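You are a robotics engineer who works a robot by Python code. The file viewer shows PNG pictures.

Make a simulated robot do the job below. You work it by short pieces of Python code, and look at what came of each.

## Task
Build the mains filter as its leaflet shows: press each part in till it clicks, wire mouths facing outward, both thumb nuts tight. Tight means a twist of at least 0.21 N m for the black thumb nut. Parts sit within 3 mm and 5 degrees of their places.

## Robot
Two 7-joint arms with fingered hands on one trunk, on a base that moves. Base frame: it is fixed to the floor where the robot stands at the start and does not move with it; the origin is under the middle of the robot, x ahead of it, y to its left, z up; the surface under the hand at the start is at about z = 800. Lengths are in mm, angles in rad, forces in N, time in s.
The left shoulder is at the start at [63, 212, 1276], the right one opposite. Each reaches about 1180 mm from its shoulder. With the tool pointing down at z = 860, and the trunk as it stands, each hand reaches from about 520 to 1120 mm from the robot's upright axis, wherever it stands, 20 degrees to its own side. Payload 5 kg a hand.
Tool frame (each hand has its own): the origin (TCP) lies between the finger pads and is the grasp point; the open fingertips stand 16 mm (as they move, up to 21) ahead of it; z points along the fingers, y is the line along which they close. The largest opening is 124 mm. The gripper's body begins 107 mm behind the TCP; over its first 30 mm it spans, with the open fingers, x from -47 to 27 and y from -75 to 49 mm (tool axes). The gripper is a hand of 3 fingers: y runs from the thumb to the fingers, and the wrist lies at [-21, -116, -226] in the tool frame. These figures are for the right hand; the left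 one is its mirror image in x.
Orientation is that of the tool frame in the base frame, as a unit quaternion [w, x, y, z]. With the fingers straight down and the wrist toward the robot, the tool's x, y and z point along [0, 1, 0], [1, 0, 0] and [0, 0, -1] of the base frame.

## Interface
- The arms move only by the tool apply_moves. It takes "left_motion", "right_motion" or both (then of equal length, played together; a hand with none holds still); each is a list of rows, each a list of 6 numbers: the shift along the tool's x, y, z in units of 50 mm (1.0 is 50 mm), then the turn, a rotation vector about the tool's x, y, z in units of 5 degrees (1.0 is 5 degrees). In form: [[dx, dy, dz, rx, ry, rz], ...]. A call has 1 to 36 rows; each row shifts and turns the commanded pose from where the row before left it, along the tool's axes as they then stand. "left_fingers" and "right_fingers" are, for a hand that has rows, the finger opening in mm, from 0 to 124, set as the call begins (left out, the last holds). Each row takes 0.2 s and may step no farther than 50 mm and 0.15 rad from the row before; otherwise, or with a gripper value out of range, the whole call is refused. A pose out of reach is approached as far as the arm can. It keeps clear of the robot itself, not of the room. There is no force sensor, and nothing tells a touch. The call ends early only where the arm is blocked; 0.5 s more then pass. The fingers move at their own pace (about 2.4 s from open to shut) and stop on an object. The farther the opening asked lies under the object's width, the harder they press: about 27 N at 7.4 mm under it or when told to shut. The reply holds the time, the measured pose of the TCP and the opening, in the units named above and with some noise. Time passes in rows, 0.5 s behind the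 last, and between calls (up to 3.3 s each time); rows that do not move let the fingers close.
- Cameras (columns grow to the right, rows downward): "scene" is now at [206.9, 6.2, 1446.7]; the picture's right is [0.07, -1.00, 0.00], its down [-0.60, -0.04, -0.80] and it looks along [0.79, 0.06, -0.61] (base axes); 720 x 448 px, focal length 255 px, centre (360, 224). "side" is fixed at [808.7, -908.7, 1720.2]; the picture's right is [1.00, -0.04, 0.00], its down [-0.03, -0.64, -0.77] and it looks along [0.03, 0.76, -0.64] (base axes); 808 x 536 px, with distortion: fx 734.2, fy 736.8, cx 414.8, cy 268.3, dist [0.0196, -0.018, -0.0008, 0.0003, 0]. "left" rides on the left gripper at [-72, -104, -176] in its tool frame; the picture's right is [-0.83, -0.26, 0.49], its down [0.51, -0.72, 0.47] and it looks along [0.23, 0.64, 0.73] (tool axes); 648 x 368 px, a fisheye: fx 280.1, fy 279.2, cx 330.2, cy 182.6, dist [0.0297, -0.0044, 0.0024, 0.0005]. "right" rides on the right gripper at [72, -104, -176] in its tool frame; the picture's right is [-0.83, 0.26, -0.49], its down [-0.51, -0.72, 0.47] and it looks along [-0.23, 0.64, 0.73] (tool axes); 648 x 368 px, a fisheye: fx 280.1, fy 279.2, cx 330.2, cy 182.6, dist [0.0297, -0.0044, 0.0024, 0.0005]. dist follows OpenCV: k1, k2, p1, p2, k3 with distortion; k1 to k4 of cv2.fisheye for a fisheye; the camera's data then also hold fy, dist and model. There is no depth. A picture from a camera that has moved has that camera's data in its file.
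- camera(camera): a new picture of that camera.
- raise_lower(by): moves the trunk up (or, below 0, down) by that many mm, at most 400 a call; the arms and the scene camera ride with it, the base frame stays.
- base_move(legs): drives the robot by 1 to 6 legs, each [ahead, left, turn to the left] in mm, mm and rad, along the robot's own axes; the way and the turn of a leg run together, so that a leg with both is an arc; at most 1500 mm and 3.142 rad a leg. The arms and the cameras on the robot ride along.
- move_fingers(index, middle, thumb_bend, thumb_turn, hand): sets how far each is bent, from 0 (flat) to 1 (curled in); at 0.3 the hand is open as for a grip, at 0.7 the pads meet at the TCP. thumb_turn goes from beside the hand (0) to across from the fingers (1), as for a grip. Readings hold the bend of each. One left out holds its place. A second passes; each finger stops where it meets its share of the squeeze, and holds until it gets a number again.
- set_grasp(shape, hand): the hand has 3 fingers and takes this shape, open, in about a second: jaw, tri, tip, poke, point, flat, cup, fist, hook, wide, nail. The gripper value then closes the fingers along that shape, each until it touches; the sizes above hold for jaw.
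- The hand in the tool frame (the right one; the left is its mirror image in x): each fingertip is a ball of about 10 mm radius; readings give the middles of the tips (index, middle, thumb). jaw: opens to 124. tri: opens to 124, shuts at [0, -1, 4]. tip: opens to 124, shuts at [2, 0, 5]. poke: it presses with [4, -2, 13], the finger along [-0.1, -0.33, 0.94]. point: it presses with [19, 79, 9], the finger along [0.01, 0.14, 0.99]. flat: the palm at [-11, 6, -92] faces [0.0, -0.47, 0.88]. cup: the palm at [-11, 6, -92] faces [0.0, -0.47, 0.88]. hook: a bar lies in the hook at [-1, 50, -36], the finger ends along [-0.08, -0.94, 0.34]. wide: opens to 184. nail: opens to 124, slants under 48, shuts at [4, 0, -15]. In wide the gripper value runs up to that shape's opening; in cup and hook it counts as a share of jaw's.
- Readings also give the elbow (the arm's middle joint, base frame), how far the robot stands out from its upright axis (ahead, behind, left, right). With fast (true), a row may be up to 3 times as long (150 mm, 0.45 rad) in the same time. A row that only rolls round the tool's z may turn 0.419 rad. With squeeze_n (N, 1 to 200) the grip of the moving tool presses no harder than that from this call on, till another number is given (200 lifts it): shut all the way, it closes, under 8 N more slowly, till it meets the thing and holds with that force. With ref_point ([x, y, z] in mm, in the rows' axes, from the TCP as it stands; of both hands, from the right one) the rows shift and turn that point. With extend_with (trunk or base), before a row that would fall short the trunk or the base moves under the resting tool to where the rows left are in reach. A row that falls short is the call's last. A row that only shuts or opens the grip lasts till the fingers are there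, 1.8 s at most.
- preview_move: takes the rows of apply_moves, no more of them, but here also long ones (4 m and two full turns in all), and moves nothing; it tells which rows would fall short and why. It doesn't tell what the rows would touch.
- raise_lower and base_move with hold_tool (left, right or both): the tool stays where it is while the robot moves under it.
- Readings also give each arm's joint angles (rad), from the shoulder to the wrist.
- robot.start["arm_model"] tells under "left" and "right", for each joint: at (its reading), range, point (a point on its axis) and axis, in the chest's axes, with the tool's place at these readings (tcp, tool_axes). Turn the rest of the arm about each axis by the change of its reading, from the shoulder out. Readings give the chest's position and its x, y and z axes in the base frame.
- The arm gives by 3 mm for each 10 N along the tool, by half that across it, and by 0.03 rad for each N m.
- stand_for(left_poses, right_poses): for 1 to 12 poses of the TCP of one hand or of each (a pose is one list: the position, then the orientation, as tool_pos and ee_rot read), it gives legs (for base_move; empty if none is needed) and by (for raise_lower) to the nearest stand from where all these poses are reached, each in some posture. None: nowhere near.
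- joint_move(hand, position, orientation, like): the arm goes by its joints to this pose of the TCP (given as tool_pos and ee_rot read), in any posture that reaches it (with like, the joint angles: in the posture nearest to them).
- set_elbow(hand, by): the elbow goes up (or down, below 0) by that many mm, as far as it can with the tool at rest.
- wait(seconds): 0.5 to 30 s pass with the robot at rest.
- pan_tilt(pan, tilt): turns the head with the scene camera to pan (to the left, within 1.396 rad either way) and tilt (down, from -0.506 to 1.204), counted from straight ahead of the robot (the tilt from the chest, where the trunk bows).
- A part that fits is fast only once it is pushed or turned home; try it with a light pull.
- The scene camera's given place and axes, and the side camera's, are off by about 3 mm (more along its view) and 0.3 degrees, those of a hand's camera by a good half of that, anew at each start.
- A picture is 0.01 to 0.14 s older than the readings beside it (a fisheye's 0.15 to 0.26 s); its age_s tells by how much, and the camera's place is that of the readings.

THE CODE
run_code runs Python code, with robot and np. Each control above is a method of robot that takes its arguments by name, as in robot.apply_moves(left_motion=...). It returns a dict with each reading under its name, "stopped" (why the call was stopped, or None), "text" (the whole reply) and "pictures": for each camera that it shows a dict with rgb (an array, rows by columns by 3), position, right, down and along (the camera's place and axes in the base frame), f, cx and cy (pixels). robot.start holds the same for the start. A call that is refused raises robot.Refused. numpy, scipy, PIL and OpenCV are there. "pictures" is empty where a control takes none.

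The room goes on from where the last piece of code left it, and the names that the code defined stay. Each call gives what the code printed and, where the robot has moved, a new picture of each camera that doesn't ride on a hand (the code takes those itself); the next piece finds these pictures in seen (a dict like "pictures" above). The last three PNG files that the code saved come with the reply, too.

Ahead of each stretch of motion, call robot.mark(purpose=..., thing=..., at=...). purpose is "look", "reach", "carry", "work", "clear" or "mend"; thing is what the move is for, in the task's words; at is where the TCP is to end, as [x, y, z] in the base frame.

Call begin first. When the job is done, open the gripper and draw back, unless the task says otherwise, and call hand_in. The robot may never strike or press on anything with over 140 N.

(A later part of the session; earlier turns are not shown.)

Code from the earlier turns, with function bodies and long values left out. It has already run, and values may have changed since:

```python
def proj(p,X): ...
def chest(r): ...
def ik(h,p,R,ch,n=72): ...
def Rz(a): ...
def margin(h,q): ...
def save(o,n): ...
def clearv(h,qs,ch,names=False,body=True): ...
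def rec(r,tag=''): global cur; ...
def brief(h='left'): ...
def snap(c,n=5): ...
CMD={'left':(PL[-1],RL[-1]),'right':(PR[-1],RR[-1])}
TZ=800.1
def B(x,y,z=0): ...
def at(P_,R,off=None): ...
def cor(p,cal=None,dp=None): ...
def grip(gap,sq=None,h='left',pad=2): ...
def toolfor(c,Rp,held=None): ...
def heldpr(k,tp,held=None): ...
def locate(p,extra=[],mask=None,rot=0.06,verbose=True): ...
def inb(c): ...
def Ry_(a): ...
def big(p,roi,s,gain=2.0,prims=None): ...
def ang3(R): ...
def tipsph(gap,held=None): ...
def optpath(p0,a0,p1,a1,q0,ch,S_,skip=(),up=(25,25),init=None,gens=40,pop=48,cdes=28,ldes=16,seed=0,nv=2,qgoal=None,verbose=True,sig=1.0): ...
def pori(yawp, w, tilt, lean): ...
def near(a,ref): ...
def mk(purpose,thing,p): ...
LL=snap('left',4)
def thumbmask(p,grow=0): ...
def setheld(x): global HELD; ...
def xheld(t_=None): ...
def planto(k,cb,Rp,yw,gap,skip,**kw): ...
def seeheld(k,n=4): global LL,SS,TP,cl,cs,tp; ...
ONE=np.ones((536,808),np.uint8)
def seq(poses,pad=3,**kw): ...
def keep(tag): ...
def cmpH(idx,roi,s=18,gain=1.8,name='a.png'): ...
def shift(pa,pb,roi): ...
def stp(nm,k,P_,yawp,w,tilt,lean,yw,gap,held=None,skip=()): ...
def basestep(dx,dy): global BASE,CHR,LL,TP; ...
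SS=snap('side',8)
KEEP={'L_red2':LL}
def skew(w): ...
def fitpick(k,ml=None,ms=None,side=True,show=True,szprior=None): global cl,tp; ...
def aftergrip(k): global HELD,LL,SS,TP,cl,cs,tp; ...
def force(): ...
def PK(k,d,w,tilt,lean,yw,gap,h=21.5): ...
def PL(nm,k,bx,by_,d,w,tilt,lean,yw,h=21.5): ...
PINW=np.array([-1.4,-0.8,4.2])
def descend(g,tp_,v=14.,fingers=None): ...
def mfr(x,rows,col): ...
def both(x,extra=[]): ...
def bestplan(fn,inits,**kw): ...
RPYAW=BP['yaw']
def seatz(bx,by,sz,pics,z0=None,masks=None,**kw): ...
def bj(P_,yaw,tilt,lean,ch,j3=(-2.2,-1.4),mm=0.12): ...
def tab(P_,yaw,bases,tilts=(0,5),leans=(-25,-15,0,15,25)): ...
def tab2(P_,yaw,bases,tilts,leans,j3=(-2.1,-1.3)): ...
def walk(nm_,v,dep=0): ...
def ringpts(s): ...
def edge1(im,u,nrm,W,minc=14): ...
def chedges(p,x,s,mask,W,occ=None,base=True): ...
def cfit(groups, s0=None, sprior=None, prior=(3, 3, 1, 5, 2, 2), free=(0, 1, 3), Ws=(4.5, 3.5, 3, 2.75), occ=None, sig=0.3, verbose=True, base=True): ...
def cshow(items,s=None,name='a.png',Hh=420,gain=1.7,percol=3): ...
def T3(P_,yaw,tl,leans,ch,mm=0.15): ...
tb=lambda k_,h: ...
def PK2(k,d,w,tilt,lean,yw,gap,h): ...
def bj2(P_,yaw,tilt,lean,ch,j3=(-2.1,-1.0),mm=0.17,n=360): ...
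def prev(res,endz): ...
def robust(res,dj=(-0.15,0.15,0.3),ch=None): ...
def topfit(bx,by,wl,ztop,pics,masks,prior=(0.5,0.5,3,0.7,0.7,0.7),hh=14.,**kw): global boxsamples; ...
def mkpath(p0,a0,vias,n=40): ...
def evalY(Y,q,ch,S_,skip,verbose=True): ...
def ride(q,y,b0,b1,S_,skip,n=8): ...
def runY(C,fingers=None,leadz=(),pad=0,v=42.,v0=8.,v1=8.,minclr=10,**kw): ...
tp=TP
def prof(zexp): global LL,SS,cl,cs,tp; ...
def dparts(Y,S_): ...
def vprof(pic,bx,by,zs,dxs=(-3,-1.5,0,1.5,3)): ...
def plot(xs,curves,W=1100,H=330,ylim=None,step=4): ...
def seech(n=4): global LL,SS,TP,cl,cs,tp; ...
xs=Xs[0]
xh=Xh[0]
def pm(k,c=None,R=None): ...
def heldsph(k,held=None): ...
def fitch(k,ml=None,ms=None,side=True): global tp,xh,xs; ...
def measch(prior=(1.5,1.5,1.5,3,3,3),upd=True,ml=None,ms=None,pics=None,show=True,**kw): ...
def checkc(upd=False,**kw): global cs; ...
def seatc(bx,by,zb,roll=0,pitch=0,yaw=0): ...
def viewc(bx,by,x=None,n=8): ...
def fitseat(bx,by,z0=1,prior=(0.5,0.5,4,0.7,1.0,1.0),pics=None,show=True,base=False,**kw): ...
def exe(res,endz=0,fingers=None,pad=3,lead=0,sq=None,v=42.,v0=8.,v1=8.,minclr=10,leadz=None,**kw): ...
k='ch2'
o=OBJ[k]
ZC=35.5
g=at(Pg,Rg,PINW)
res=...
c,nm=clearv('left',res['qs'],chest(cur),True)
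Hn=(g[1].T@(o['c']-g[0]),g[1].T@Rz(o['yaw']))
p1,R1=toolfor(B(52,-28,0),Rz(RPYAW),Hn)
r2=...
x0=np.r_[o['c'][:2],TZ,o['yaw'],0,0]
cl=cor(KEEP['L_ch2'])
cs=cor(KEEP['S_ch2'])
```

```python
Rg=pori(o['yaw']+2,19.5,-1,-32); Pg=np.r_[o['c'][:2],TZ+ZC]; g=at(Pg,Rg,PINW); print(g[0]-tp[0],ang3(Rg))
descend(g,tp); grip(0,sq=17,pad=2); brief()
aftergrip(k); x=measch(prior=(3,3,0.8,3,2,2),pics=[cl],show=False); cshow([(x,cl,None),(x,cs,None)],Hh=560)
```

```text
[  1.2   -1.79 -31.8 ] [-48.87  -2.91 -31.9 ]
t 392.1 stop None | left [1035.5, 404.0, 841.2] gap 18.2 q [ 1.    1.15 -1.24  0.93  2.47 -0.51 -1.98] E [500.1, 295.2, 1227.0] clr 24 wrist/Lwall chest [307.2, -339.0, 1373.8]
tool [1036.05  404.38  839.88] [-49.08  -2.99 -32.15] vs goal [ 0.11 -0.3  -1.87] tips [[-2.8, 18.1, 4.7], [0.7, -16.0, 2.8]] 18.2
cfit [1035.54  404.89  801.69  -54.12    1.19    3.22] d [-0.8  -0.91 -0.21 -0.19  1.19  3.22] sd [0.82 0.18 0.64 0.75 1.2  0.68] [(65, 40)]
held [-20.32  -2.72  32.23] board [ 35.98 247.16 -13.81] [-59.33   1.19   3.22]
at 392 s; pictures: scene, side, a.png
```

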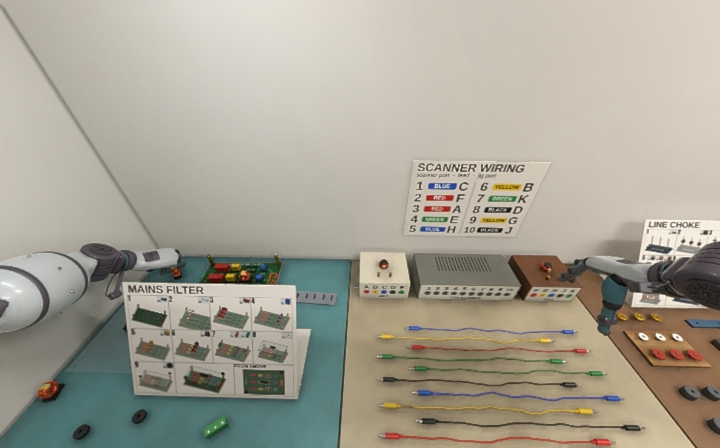

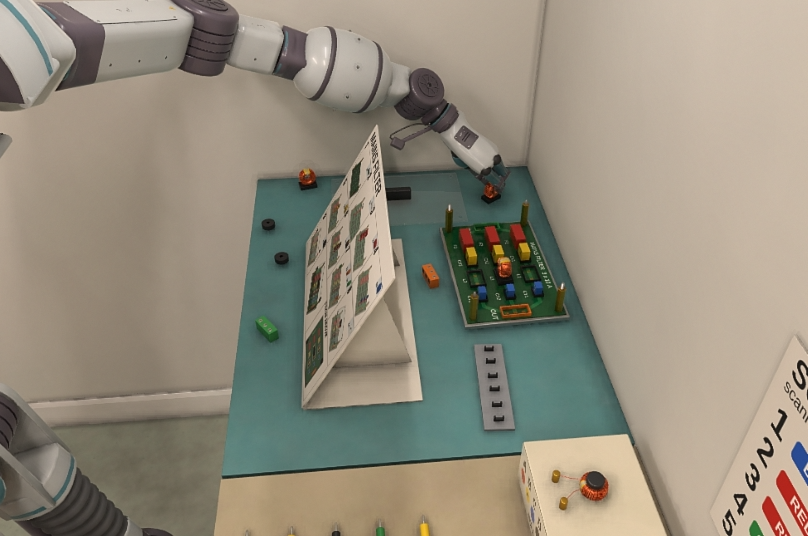

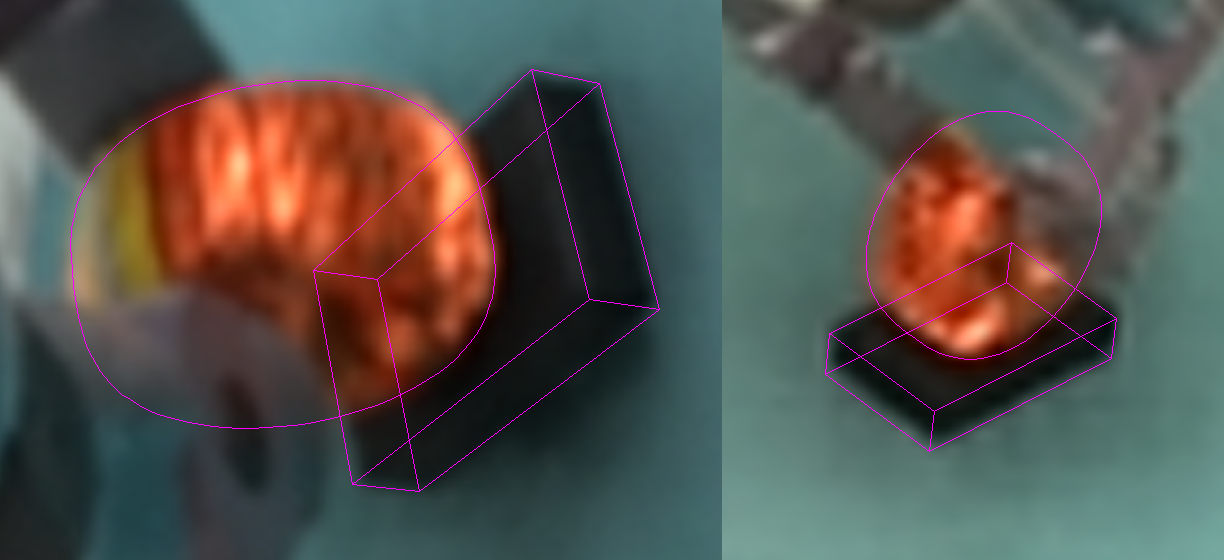

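```python
res=bestplan(lambda **kw:planto(k,B(52,-28,0),Rz(RPYAW)@Ry_(1.0),9,18,('ch2',),up=(20,42),gens=45,ldes=20,**kw),[None,r2['x']])
robust(res); c,nm=clearv('left',res['qs'],chest(cur),True); print(nm[-1]); prev(res,13)
```

```text
hand [1075.61  133.16  853.68] [ 10.32  -5.1  -30.76]
cost 652 len 375 zmax 923 | clr min 15 end 15 low 13 | margin 0.40 J6max -0.33 | qend [ 1.6   0.84 -2.09  1.49  0.47 -1.09  1.29]
hand [1075.61  133.16  853.68] [ 10.32  -5.1  -30.76]
cost 650 len 375 zmax 922 | clr min 13 end 13 low 14 | margin 0.40 J6max -0.34 | qend [ 1.58  0.85 -2.06  1.49  0.46 -1.09  1.28]
[[1037.  402.  842.  -49.   -3.  -32.]
 [1042.  400.  866.  -48.   -4.  -32.]
 [1058.  389.  863.  -44.   -4.  -30.]
 [1069.  372.  865.  -37.   -4.  -27.]
 [1065.  350.  884.  -30.    1.  -23.]
 [1055.  316.  908.  -21.    5.  -19.]
 [1053.  262.  922.  -11.    5.  -20.]
 [1063.  193.  917.    1.    1.  -25.]
 [1074.  141.  903.    9.   -4.  -30.]]
c [26. 25. 26. 27. 29. 32. 36. 41. 46. 44. 39. 36. 33. 31. 30. 30. 31. 32. 33. 34. 35. 36. 37. 37. 37. 36. 35. 33. 31. 29. 27. 25. 24. 23. 22. 13.]
low [ -6.  14.  17.  18.  18.  18.  17.  16.  15.  15.  14.  15.  17.  20.  24.  28.  25.  23.  23.  21.  20.  20.  20.  22.  27.  37.  39.  38.  34.  30.  26.
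  25.  25.  25.  24. -11.]
-0.15 [28. 27. 27. 28. 30. 34. 38. 42. 47. 44. 39. 36. 33. 31. 30. 30. 31. 32. 33. 34. 35. 37. 37. 38. 37. 36. 35. 33. 31. 29. 27. 25. 24. 23. 22. 22.]
0.15 [25. 24. 25. 26. 28. 31. 35. 39. 45. 44. 39. 36. 33. 31. 30. 30. 31. 32. 33. 34. 35. 37. 37. 38. 37. 36. 35. 33. 31. 29. 27. 25. 24. 23. 22.  3.]
0.3 [24. 23. 24. 25. 27. 30. 34. 38. 44. 43. 39. 35. 33. 31. 30. 30. 31. 32. 33. 34. 35. 37. 37. 38. 37. 36. 35. 33. 31. 29. 27. 25. 24. 22. 21. -7.]
bulge/leaflet
13 every row is in reach
left fingertips at the last pose, as now bent (base frame): [[1092.0, 138.0, 862.0], [1069.0, 112.0, 928.0], [1058.0, 134.0, 862.0]]
at 392 s; pictures: scene, side
```

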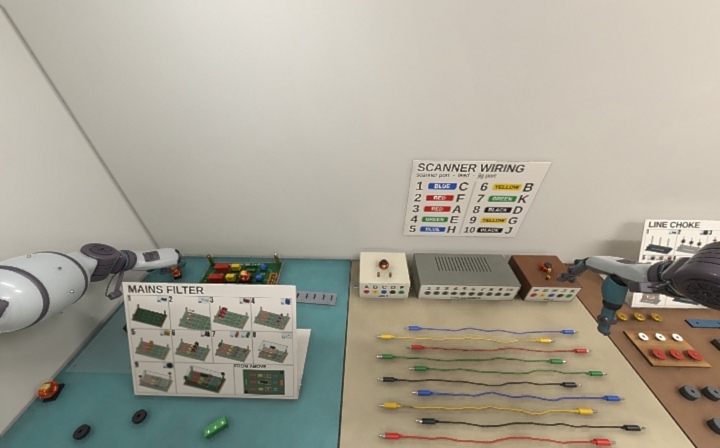

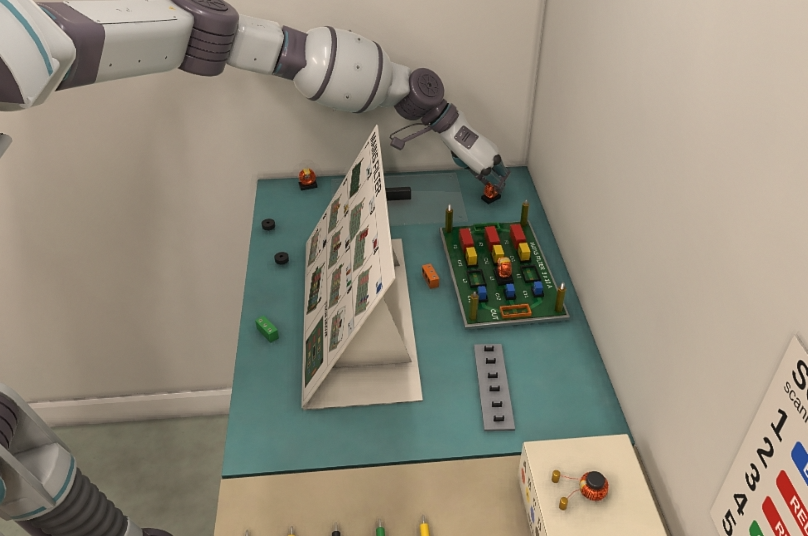

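```python
res=bestplan(lambda **kw:planto(k,B(52,-28,0),Rz(RPYAW)@Ry_(3.0),9,18,('ch2',),up=(28,42),gens=30,ldes=22,cdes=24,sig=0.6,**kw),[np.r_[15,15,0,0,35,0,4,5,0,0,35,0,4,5],np.r_[15,15,10,0,25,0,4,3,-10,0,35,0,4,5]])
robust(res)
```

```text
hand [1076.93  133.28  853.68] [ 10.31  -3.11 -30.94]
cost 616 len 379 zmax 924 | clr min 13 end 13 low 18 | margin 0.40 J6max -0.35 | qend [ 1.52  0.86 -1.95  1.47  0.48 -1.11  1.18]
hand [1076.93  133.28  853.68] [ 10.31  -3.11 -30.94]
cost 616 len 371 zmax 922 | clr min 13 end 13 low 20 | margin 0.40 J6max -0.34 | qend [ 1.53  0.86 -1.96  1.47  0.48 -1.11  1.18]
[[1037.  402.  842.  -49.   -3.  -32.]
 [1041.  399.  874.  -48.   -3.  -31.]
 [1053.  387.  869.  -43.   -3.  -29.]
 [1062.  369.  869.  -37.   -2.  -27.]
 [1059.  349.  887.  -31.    2.  -24.]
 [1051.  317.  911.  -24.    6.  -22.]
 [1051.  264.  924.  -13.    6.  -23.]
 [1063.  194.  919.   -0.    2.  -27.]
 [1075.  142.  903.    9.   -2.  -30.]]
c [26. 25. 25. 27. 30. 33. 38. 43. 48. 48. 44. 41. 39. 38. 37. 37. 38. 38. 39. 40. 41. 42. 42. 41. 40. 38. 36. 33. 31. 28. 25. 23. 21. 20. 20. 13.]
low [ -6.  22.  24.  26.  26.  25.  24.  22.  20.  19.  18.  19.  20.  23.  27.  26.  24.  24.  25.  25.  24.  25.  24.  24.  27.  35.  42.  40.  36.  32.  26.
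  25.  25.  25.  24. -11.]
-0.15 [28. 26. 26. 28. 31. 34. 39. 44. 48. 48. 44. 41. 39. 38. 37. 37. 38. 38. 39. 40. 41. 42. 42. 41. 40. 38. 36. 33. 31. 28. 25. 23. 22. 20. 20. 20.]
0.15 [25. 24. 24. 26. 29. 32. 37. 42. 47. 48. 44. 41. 39. 38. 37. 37. 38. 38. 39. 40. 41. 42. 42. 41. 40. 38. 36. 33. 31. 28. 25. 23. 22. 20. 20.  3.]
0.3 [24. 23. 23. 25. 28. 31. 36. 41. 47. 46. 42. 38. 37. 37. 37. 37. 38. 38. 39. 40. 41. 42. 42. 41. 40. 38. 36. 33. 31. 28. 25. 23. 22. 20. 20. -9.]
at 392 s; pictures: none, as the robot has not moved
```

```python
mk('carry','choke',res['p1'])
exe(res,endz=14); YAW=10
x=checkc(base=False); viewc(52,-28,x)
```

```text
rows 13 minclr 20 pip/Bwall margin 0.34 dq 0.50 pred [ 1.65  0.84 -2.13  1.49  0.54 -1.08  1.25]
t 395.5 stop None | left [1077.0, 133.9, 867.3] gap 18.5 q [ 1.41  0.9  -1.74  1.49  0.43 -1.16  1.06] E [628.7, 227.9, 1259.6] clr 6 bulge/leaflet chest [307.3, -340.2, 1372.1]
dp [ 2.05  1.65  0.03 -0.04 -0.    0.06] n 11 rms 0.56 max 2.06
tool [1076.87  133.58  868.86] [ 10.18  -2.98 -30.75] err [-0.06  0.3   1.18] [-0.13  0.13  0.2 ] tips [[-2.8, 18.1, 4.7], [0.7, -16.0, 2.8]] gap 18.5
part in board [ 51.89 -27.84  15.18] ang [-0.14 -0.21  3.11]
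cfit [1076.95  132.33  830.34    4.13   -0.04    2.06] d [ 0.62 -0.14 -0.35 -0.93  0.16 -1.05] sd [0.6  1.09 0.72 1.77 2.35 1.38] [(67, 0), (30, 0)]
board [ 52.5  -28.03  14.84] [-1.07 -0.04  2.06]
at 396 s; pictures: scene, side, a.png, b.png
```

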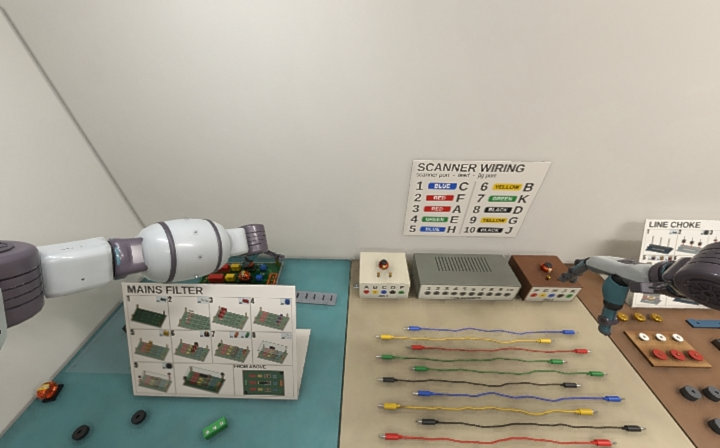

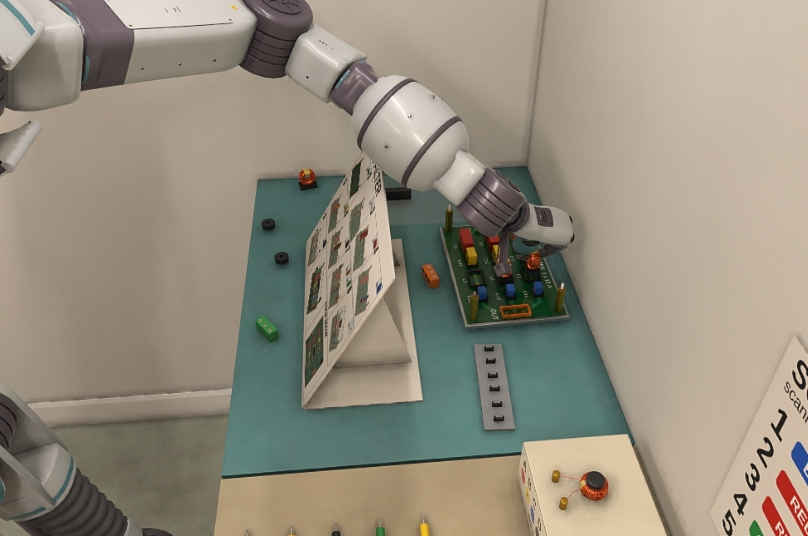

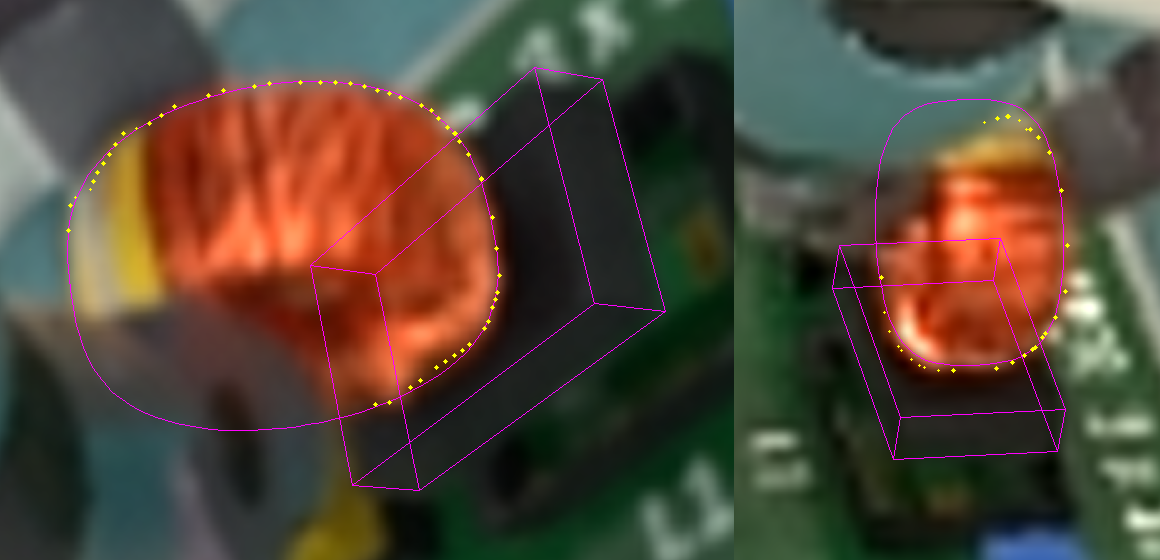

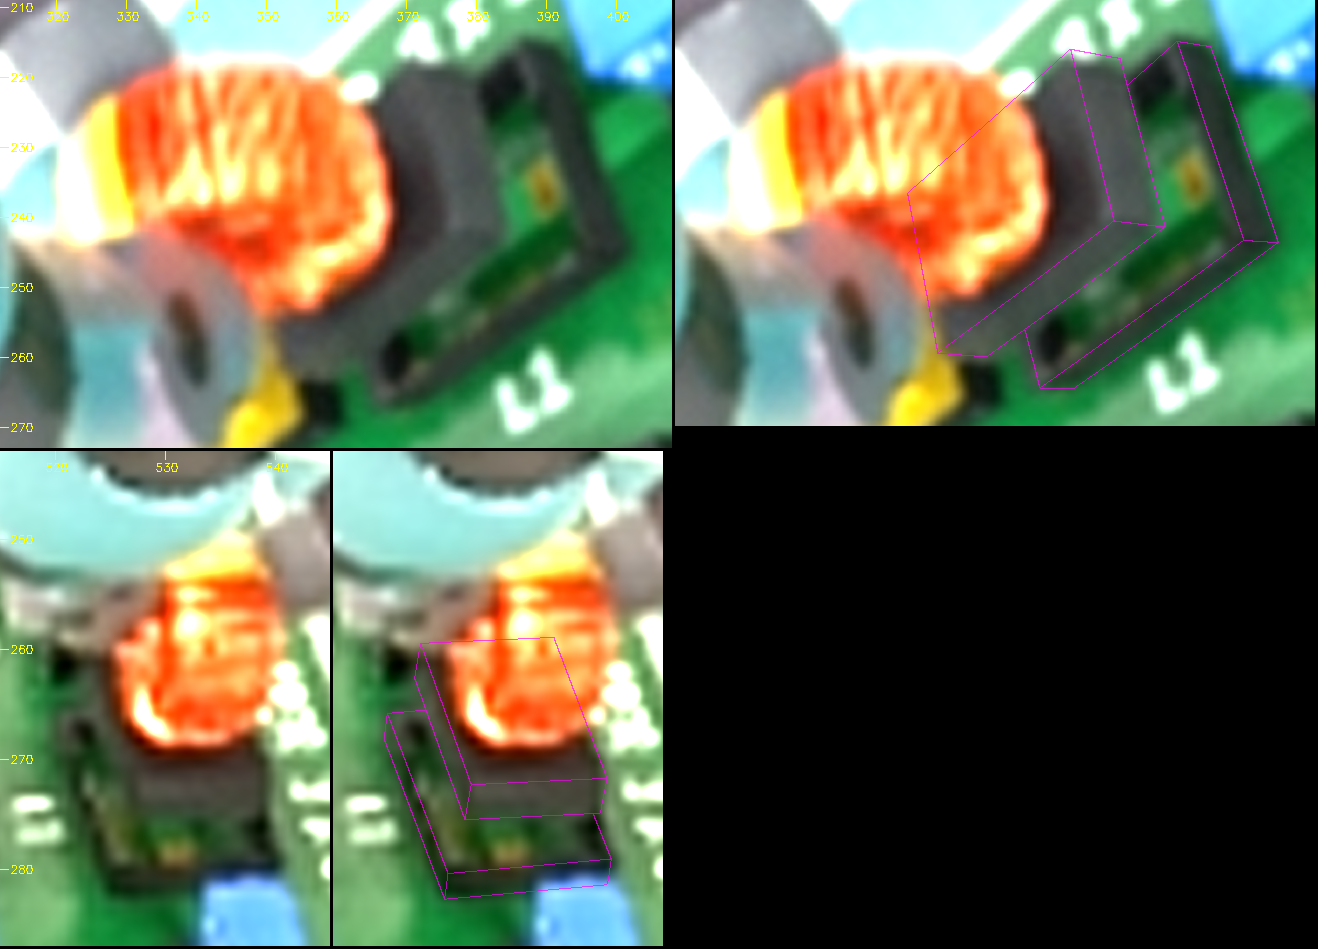

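```python
x1=measch(upd=False,show=False); viewc(52,-28)
ch=chest(cur)
for roll in (0,1.5):
  p_,R_=seatc(52,-28,-2,roll=roll); qs=ik('left',p_,R_,ch,360); qs=qs[(margin('left',qs)>0.1)&(qs[:,5]<0)&(qs[:,3]>0.5)&(qs[:,0]>0)]; c,nm=clearv('left',qs,ch,True)
  print(ang3(R_))
  for j in (-1.75,-1.9,-2.05,-2.2,-2.35):
    i=np.abs(qs[:,2]-j).argmin(); print(qs[i],'%.0f'%c[i],nm[i])
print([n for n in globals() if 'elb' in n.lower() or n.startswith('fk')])
```

```text
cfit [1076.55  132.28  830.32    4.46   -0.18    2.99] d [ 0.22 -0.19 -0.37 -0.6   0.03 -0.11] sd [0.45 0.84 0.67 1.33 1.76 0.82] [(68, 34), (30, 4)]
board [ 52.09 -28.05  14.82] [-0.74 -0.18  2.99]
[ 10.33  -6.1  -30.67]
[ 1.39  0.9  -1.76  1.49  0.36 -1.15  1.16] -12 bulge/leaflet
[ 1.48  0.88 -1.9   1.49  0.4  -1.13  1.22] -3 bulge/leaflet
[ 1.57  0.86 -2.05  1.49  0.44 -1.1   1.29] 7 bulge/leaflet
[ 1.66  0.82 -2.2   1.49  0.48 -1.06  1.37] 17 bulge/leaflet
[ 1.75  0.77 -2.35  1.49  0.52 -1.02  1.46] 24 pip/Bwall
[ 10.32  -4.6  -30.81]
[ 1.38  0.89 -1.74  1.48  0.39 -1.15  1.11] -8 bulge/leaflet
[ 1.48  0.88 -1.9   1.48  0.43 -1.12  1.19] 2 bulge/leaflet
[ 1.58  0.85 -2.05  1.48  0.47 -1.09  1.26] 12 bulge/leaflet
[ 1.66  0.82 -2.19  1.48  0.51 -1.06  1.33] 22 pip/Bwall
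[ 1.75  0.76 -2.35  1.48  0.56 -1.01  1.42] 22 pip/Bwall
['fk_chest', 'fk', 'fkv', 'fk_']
at 396 s; pictures: b.png
```

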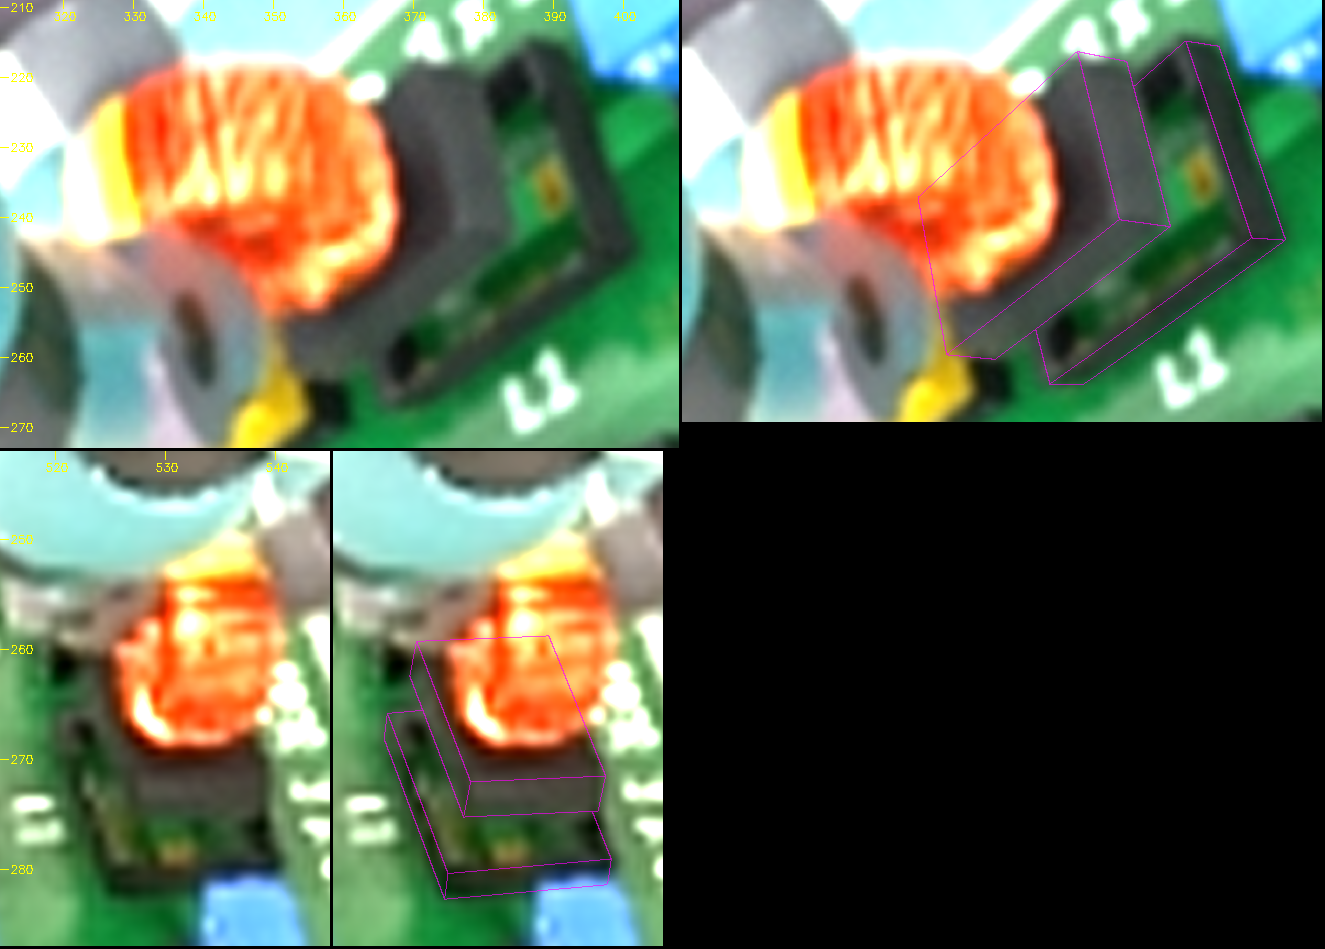

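```python
setheld(x1)
r=rec(robot.set_elbow(hand='left',by=105),'elbow'); cur['cmd']=CMD['left']; brief(); print(r['text'][:300])
x=checkc(); viewc(52,-28,x)
```

```text
held [-20.71  -2.56  32.43] board [ 52.09 -28.05  14.82] [-0.74 -0.18  2.99]
t 397.3 stop None | left [1077.0, 134.4, 867.2] gap 18.7 q [ 1.78  0.77 -2.35  1.49  0.61 -1.    1.37] E [687.1, 190.0, 1362.8] clr 20 pip/Bwall chest [307.4, -340.9, 1373.7]
clock: 397.3
left_tool_pos: [1077.0, 134.4, 867.2]
left_ee_rot: [-0.187, 0.612, 0.744, 0.19]
left_finger_gap: 18.7
left_shape: tip
left_bend: [0.64, 1.0, 0.65, 1.0]
left_fingertips: [[-2.8, 18.1, 4.7], [13.0, -3.0, -71.4], [-0.6, -15.8, 2.4]]
left_joint angles: [1.778, 0.771, -2.353, 1.487, 0.606, -
dp [ 1.85  1.04 -0.34 -0.04 -0.01  0.02] n 11 rms 0.56 max 2.13
tool [1076.7   133.4   868.38] [ 10.15  -3.01 -30.72] err [-0.23  0.12  0.7 ] [-0.16  0.1   0.22] tips [[-2.8, 18.1, 4.7], [-0.6, -15.8, 2.4]] gap 18.7
part in board [ 51.92 -28.22  14.34] ang [-0.77 -0.2   2.97]
cfit [1077.17  132.11  829.39    4.04   -0.21    2.45] d [ 0.77  0.01 -0.45 -0.39 -0.01 -0.51] sd [0.45 0.77 0.64 1.34 1.63 0.87] [(68, 24), (30, 4)]
board [ 52.69 -28.28  13.89] [-1.16 -0.21  2.45]
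at 397 s; pictures: scene, side, a.png, b.png
```

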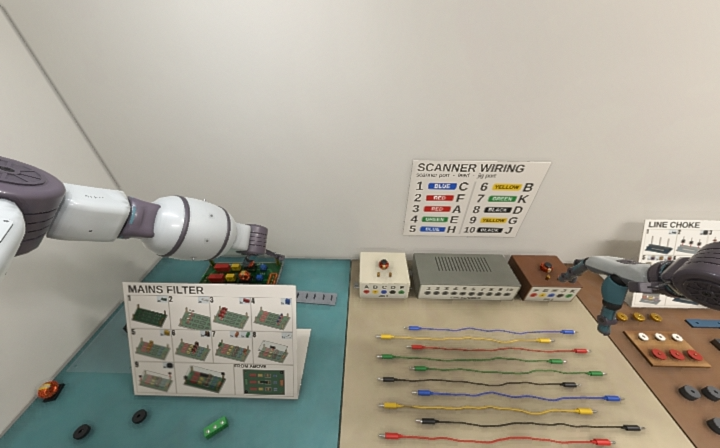

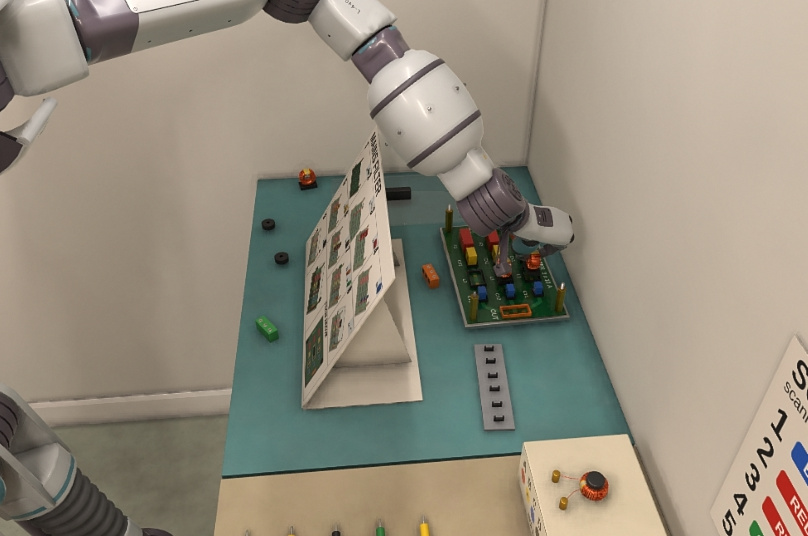

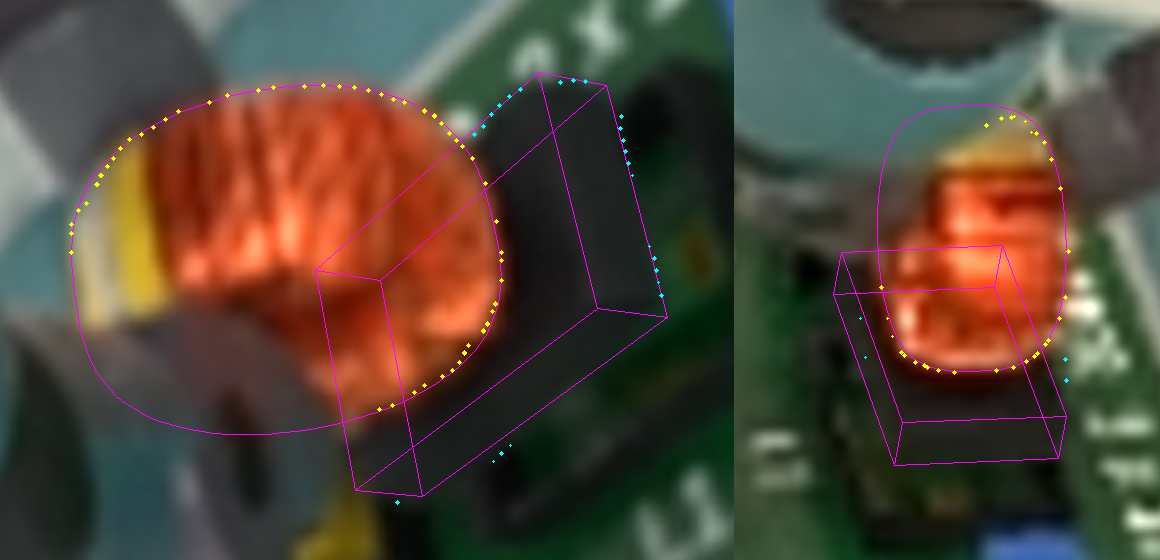

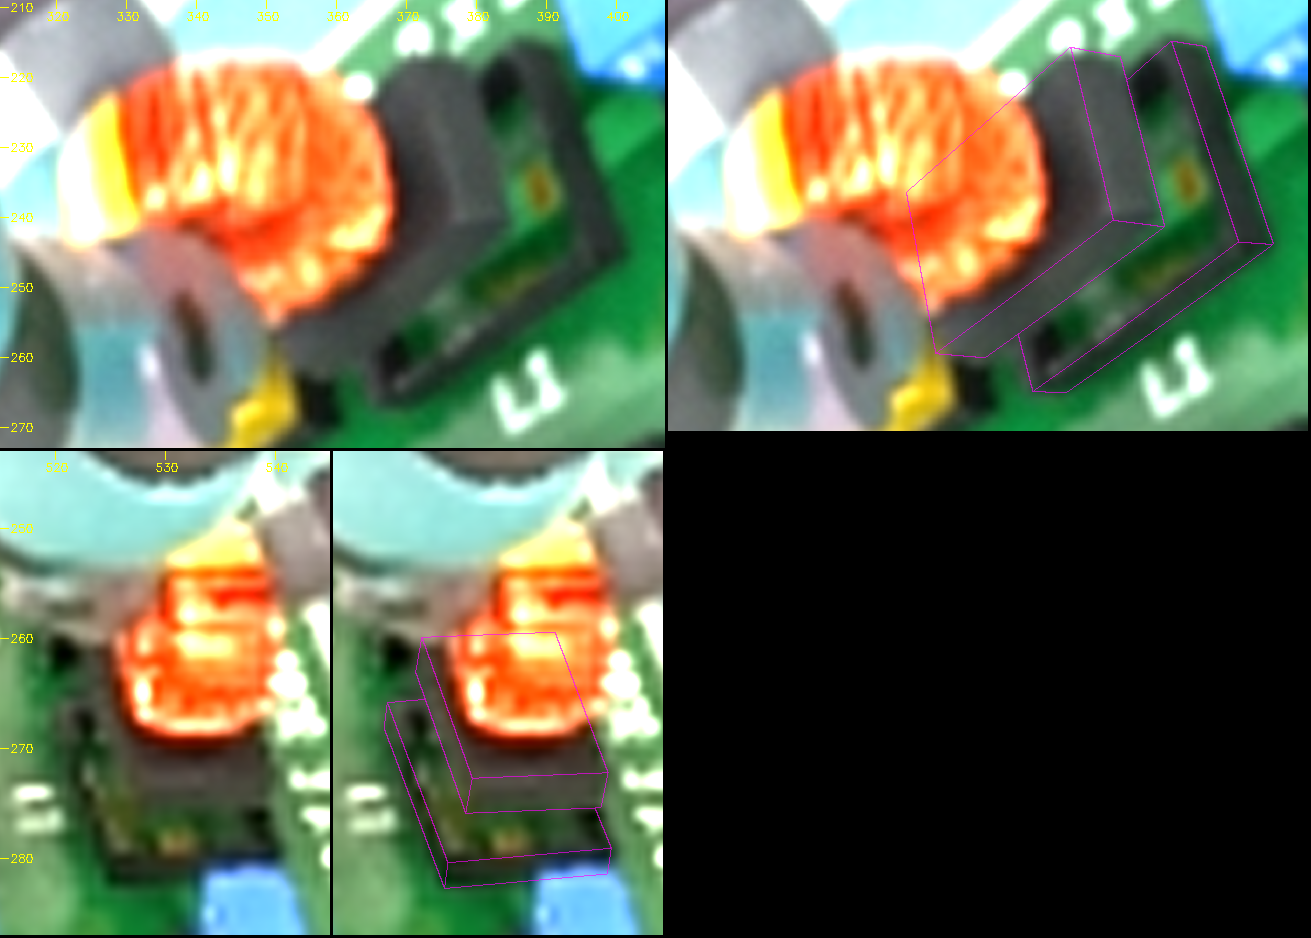

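```python
def fingsph(T=None):
    T=np.array(cur['left_fingertips']) if T is None else T
    return [(T[0],10),(T[2],11),(T[0]+[0,10,-10],10),(T[2]+[0,-8,-11],12),(T[0]+[0,18,-20],11),(T[2]+[0,-12,-22],14),(T[2]+[0,-12,-40],16),(T[0]+[0,24,-38],12),([13,0,-62],16),([15,25,-42],13),([16,12,-45],12)]
def dring(pose,bx,by=-28,T=None):
    out=[]
    for c,r in fingsph(T):
        v=inb(pose[0]+pose[1]@np.array(c,float))-[bx,by,25.2]; rho=np.hypot(v[1],v[2]); out.append(np.hypot(max(abs(v[0])-2.5,0),rho-11.3)-7.3-r)
    return np.round(out)
setheld(0.5*(x+xheld()))
print(dring(seatc(52,-28,0,roll=1),0)); print(dring(seatc(52,-28,-9,roll=1),0))
FREE=0.4
seq([seatc(52,-28,z_,roll=ro) for z_,ro in ((11,2),(8,1.3),(5.5,1),(3.5,1))]); brief()
x=checkc(base=False,prior=(1,1,1,1,1.5,1.5)); print('force',force()); viewc(52,-28,x)
```

```text
held [-20.89  -2.19  32.61] board [ 52.31 -28.25  14.12] [-0.97 -0.2   2.71]
[49. 15. 60.  7. 68.  7. 19. 77. 56. 65. 57.]
[50. 16. 59.  5. 66.  2. 12. 74. 49. 60. 51.]
t 398.7 stop None | left [1072.7, 134.8, 856.3] gap 18.8 q [ 1.68  0.81 -2.22  1.49  0.52 -1.07  1.36] E [676.1, 197.7, 1331.0] clr 23 pip/Bwall chest [307.5, -341.3, 1373.5]
dp [ 1.45  1.54  0.86 -0.    0.02  0.1 ] n 11 rms 0.67 max 2.44
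tool [1074.69  134.14  857.59] [ 11.34  -4.85 -31.  ] err [-0.75  0.88  0.53] [ 0.07 -0.02 -0.03] tips [[-2.9, 17.6, 3.6], [-0.8, -15.2, 1.9]] gap 18.8
part in board [ 51.62 -27.01   3.33] ang [0.24 0.26 0.9 ]
cfit [1076.6   133.19  818.8     5.13    0.35    0.1 ] d [ 0.61 -0.08 -0.03 -0.32  0.09 -0.8 ] sd [0.52 0.73 0.54 0.94 1.33 1.04] [(68, 0), (29, 0)]
board [ 52.23 -27.15   3.29] [-0.08  0.35  0.1 ]
force 0.44461937326476186
at 399 s; pictures: scene, side, a.png, b.png
```

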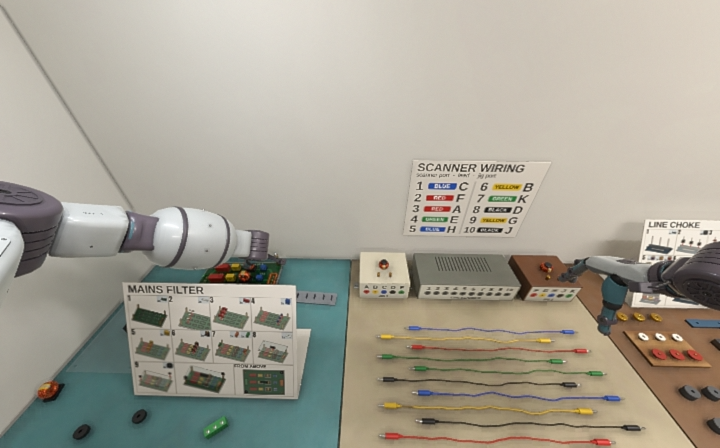

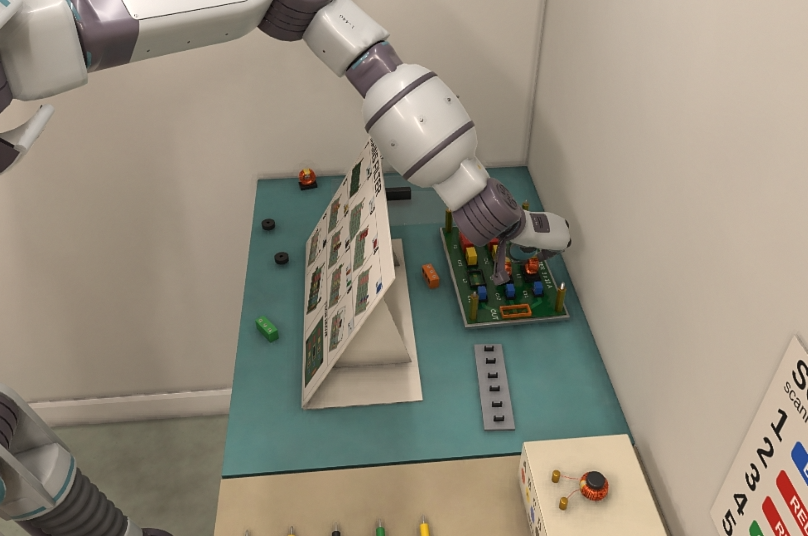

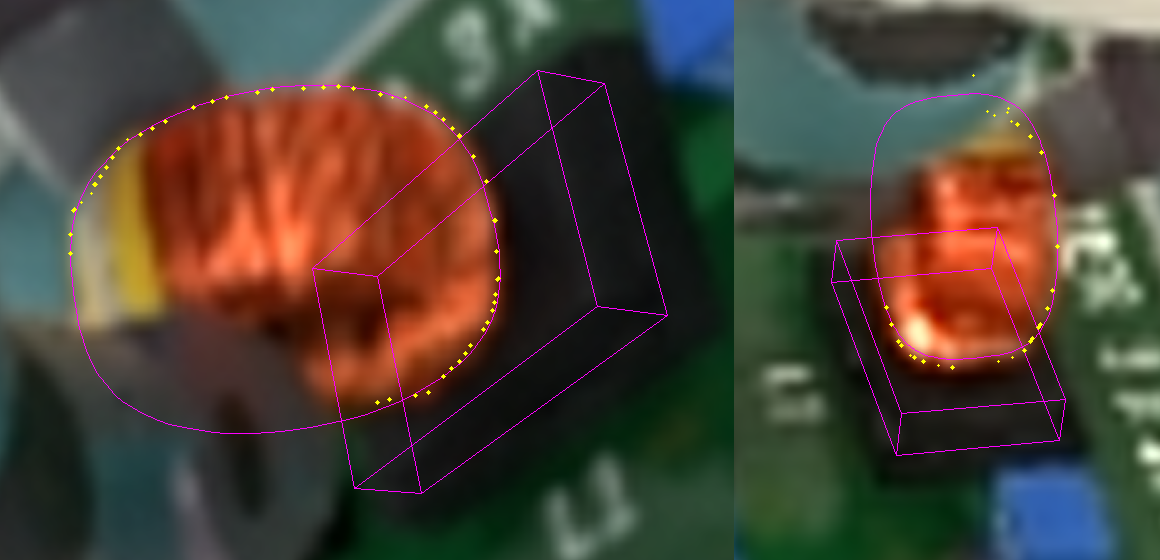

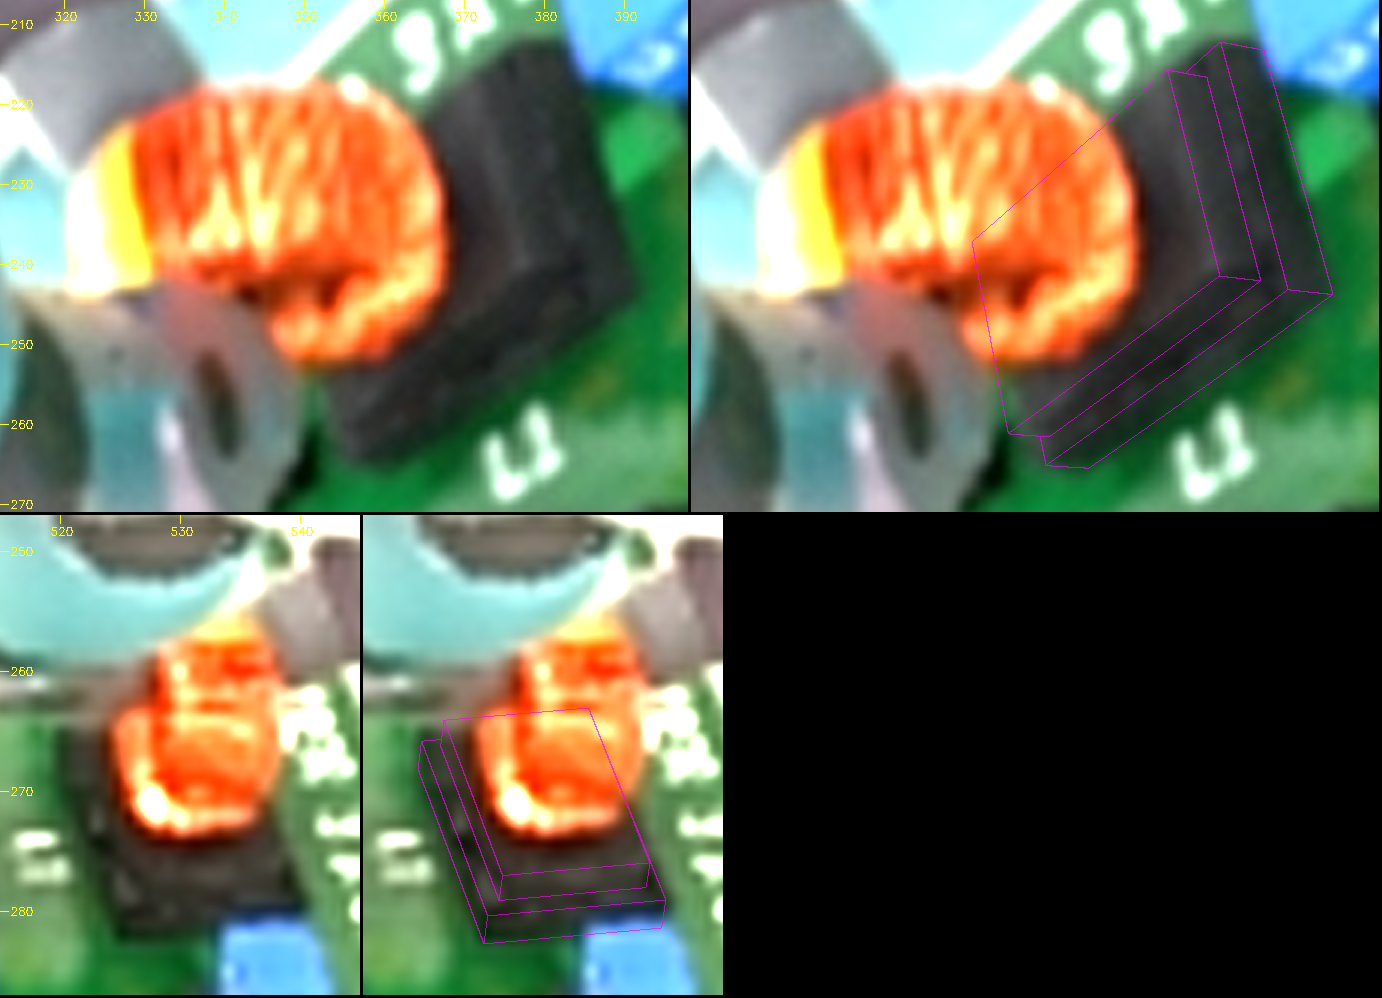

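```python
setheld(x); h0=keep('c2_mouth')
mk('work','choke',seatc(52,-28,0)[0])
seq([seatc(52,y_,z_) for y_,z_ in ((-27.9,1),(-27.9,-1.5),(-27.5,-4),(-27.1,-6.2),(-26.9,-7.4))]); brief()
def afterpress(bx,tag,hs=()):
    global cs
    seeheld(k); locate(SS,extra=heldpr(k,tp),verbose=False); cs=cor(SS); print('force',force()); x=fitseat(bx,-28); h=keep(tag)
    u=proj(cs,B(bx,-28,15)[None])[0].astype(int); cmpH(list(hs)+[h],(u[0]-12,u[1]-19,u[0]+12,u[1]+17),18,gain=2.5,name='b.png'); return x,h
x,h1=afterpress(52,'c2_press',[h0])
```

```text
held [-21.1   -1.61  32.58] board [ 52.23 -27.15   3.29] [-0.08  0.35  0.1 ]
t 400.4 stop None | left [1074.1, 134.3, 852.8] gap 19.6 q [ 1.63  0.83 -2.15  1.48  0.5  -1.08  1.33] E [666.8, 202.7, 1317.4] clr 19 bulge/leaflet chest [305.9, -341.9, 1372.7]
dp [ 1.01  1.18 -0.12  0.    0.01 -0.01] n 11 rms 0.65 max 2.41
tool [1074.59  132.27  853.52] [ 11.44  -5.16 -30.55] err [-0.51 -1.45  7.18] [ 0.06 -0.26  0.06] tips [[-2.5, 17.8, 4.0], [0.7, -16.0, 2.4]] gap 19.6
part in board [ 52.19 -29.28  -0.75] ang [-0.01 -0.06 -0.25]
force 22.584655809138138
seat [ 52.35 -28.05   1.22] [-0.11  0.09 -0.21] sd [0.36 0.45 0.47] [60, 29]
at 400 s; pictures: scene, side, a.png, b.png
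```

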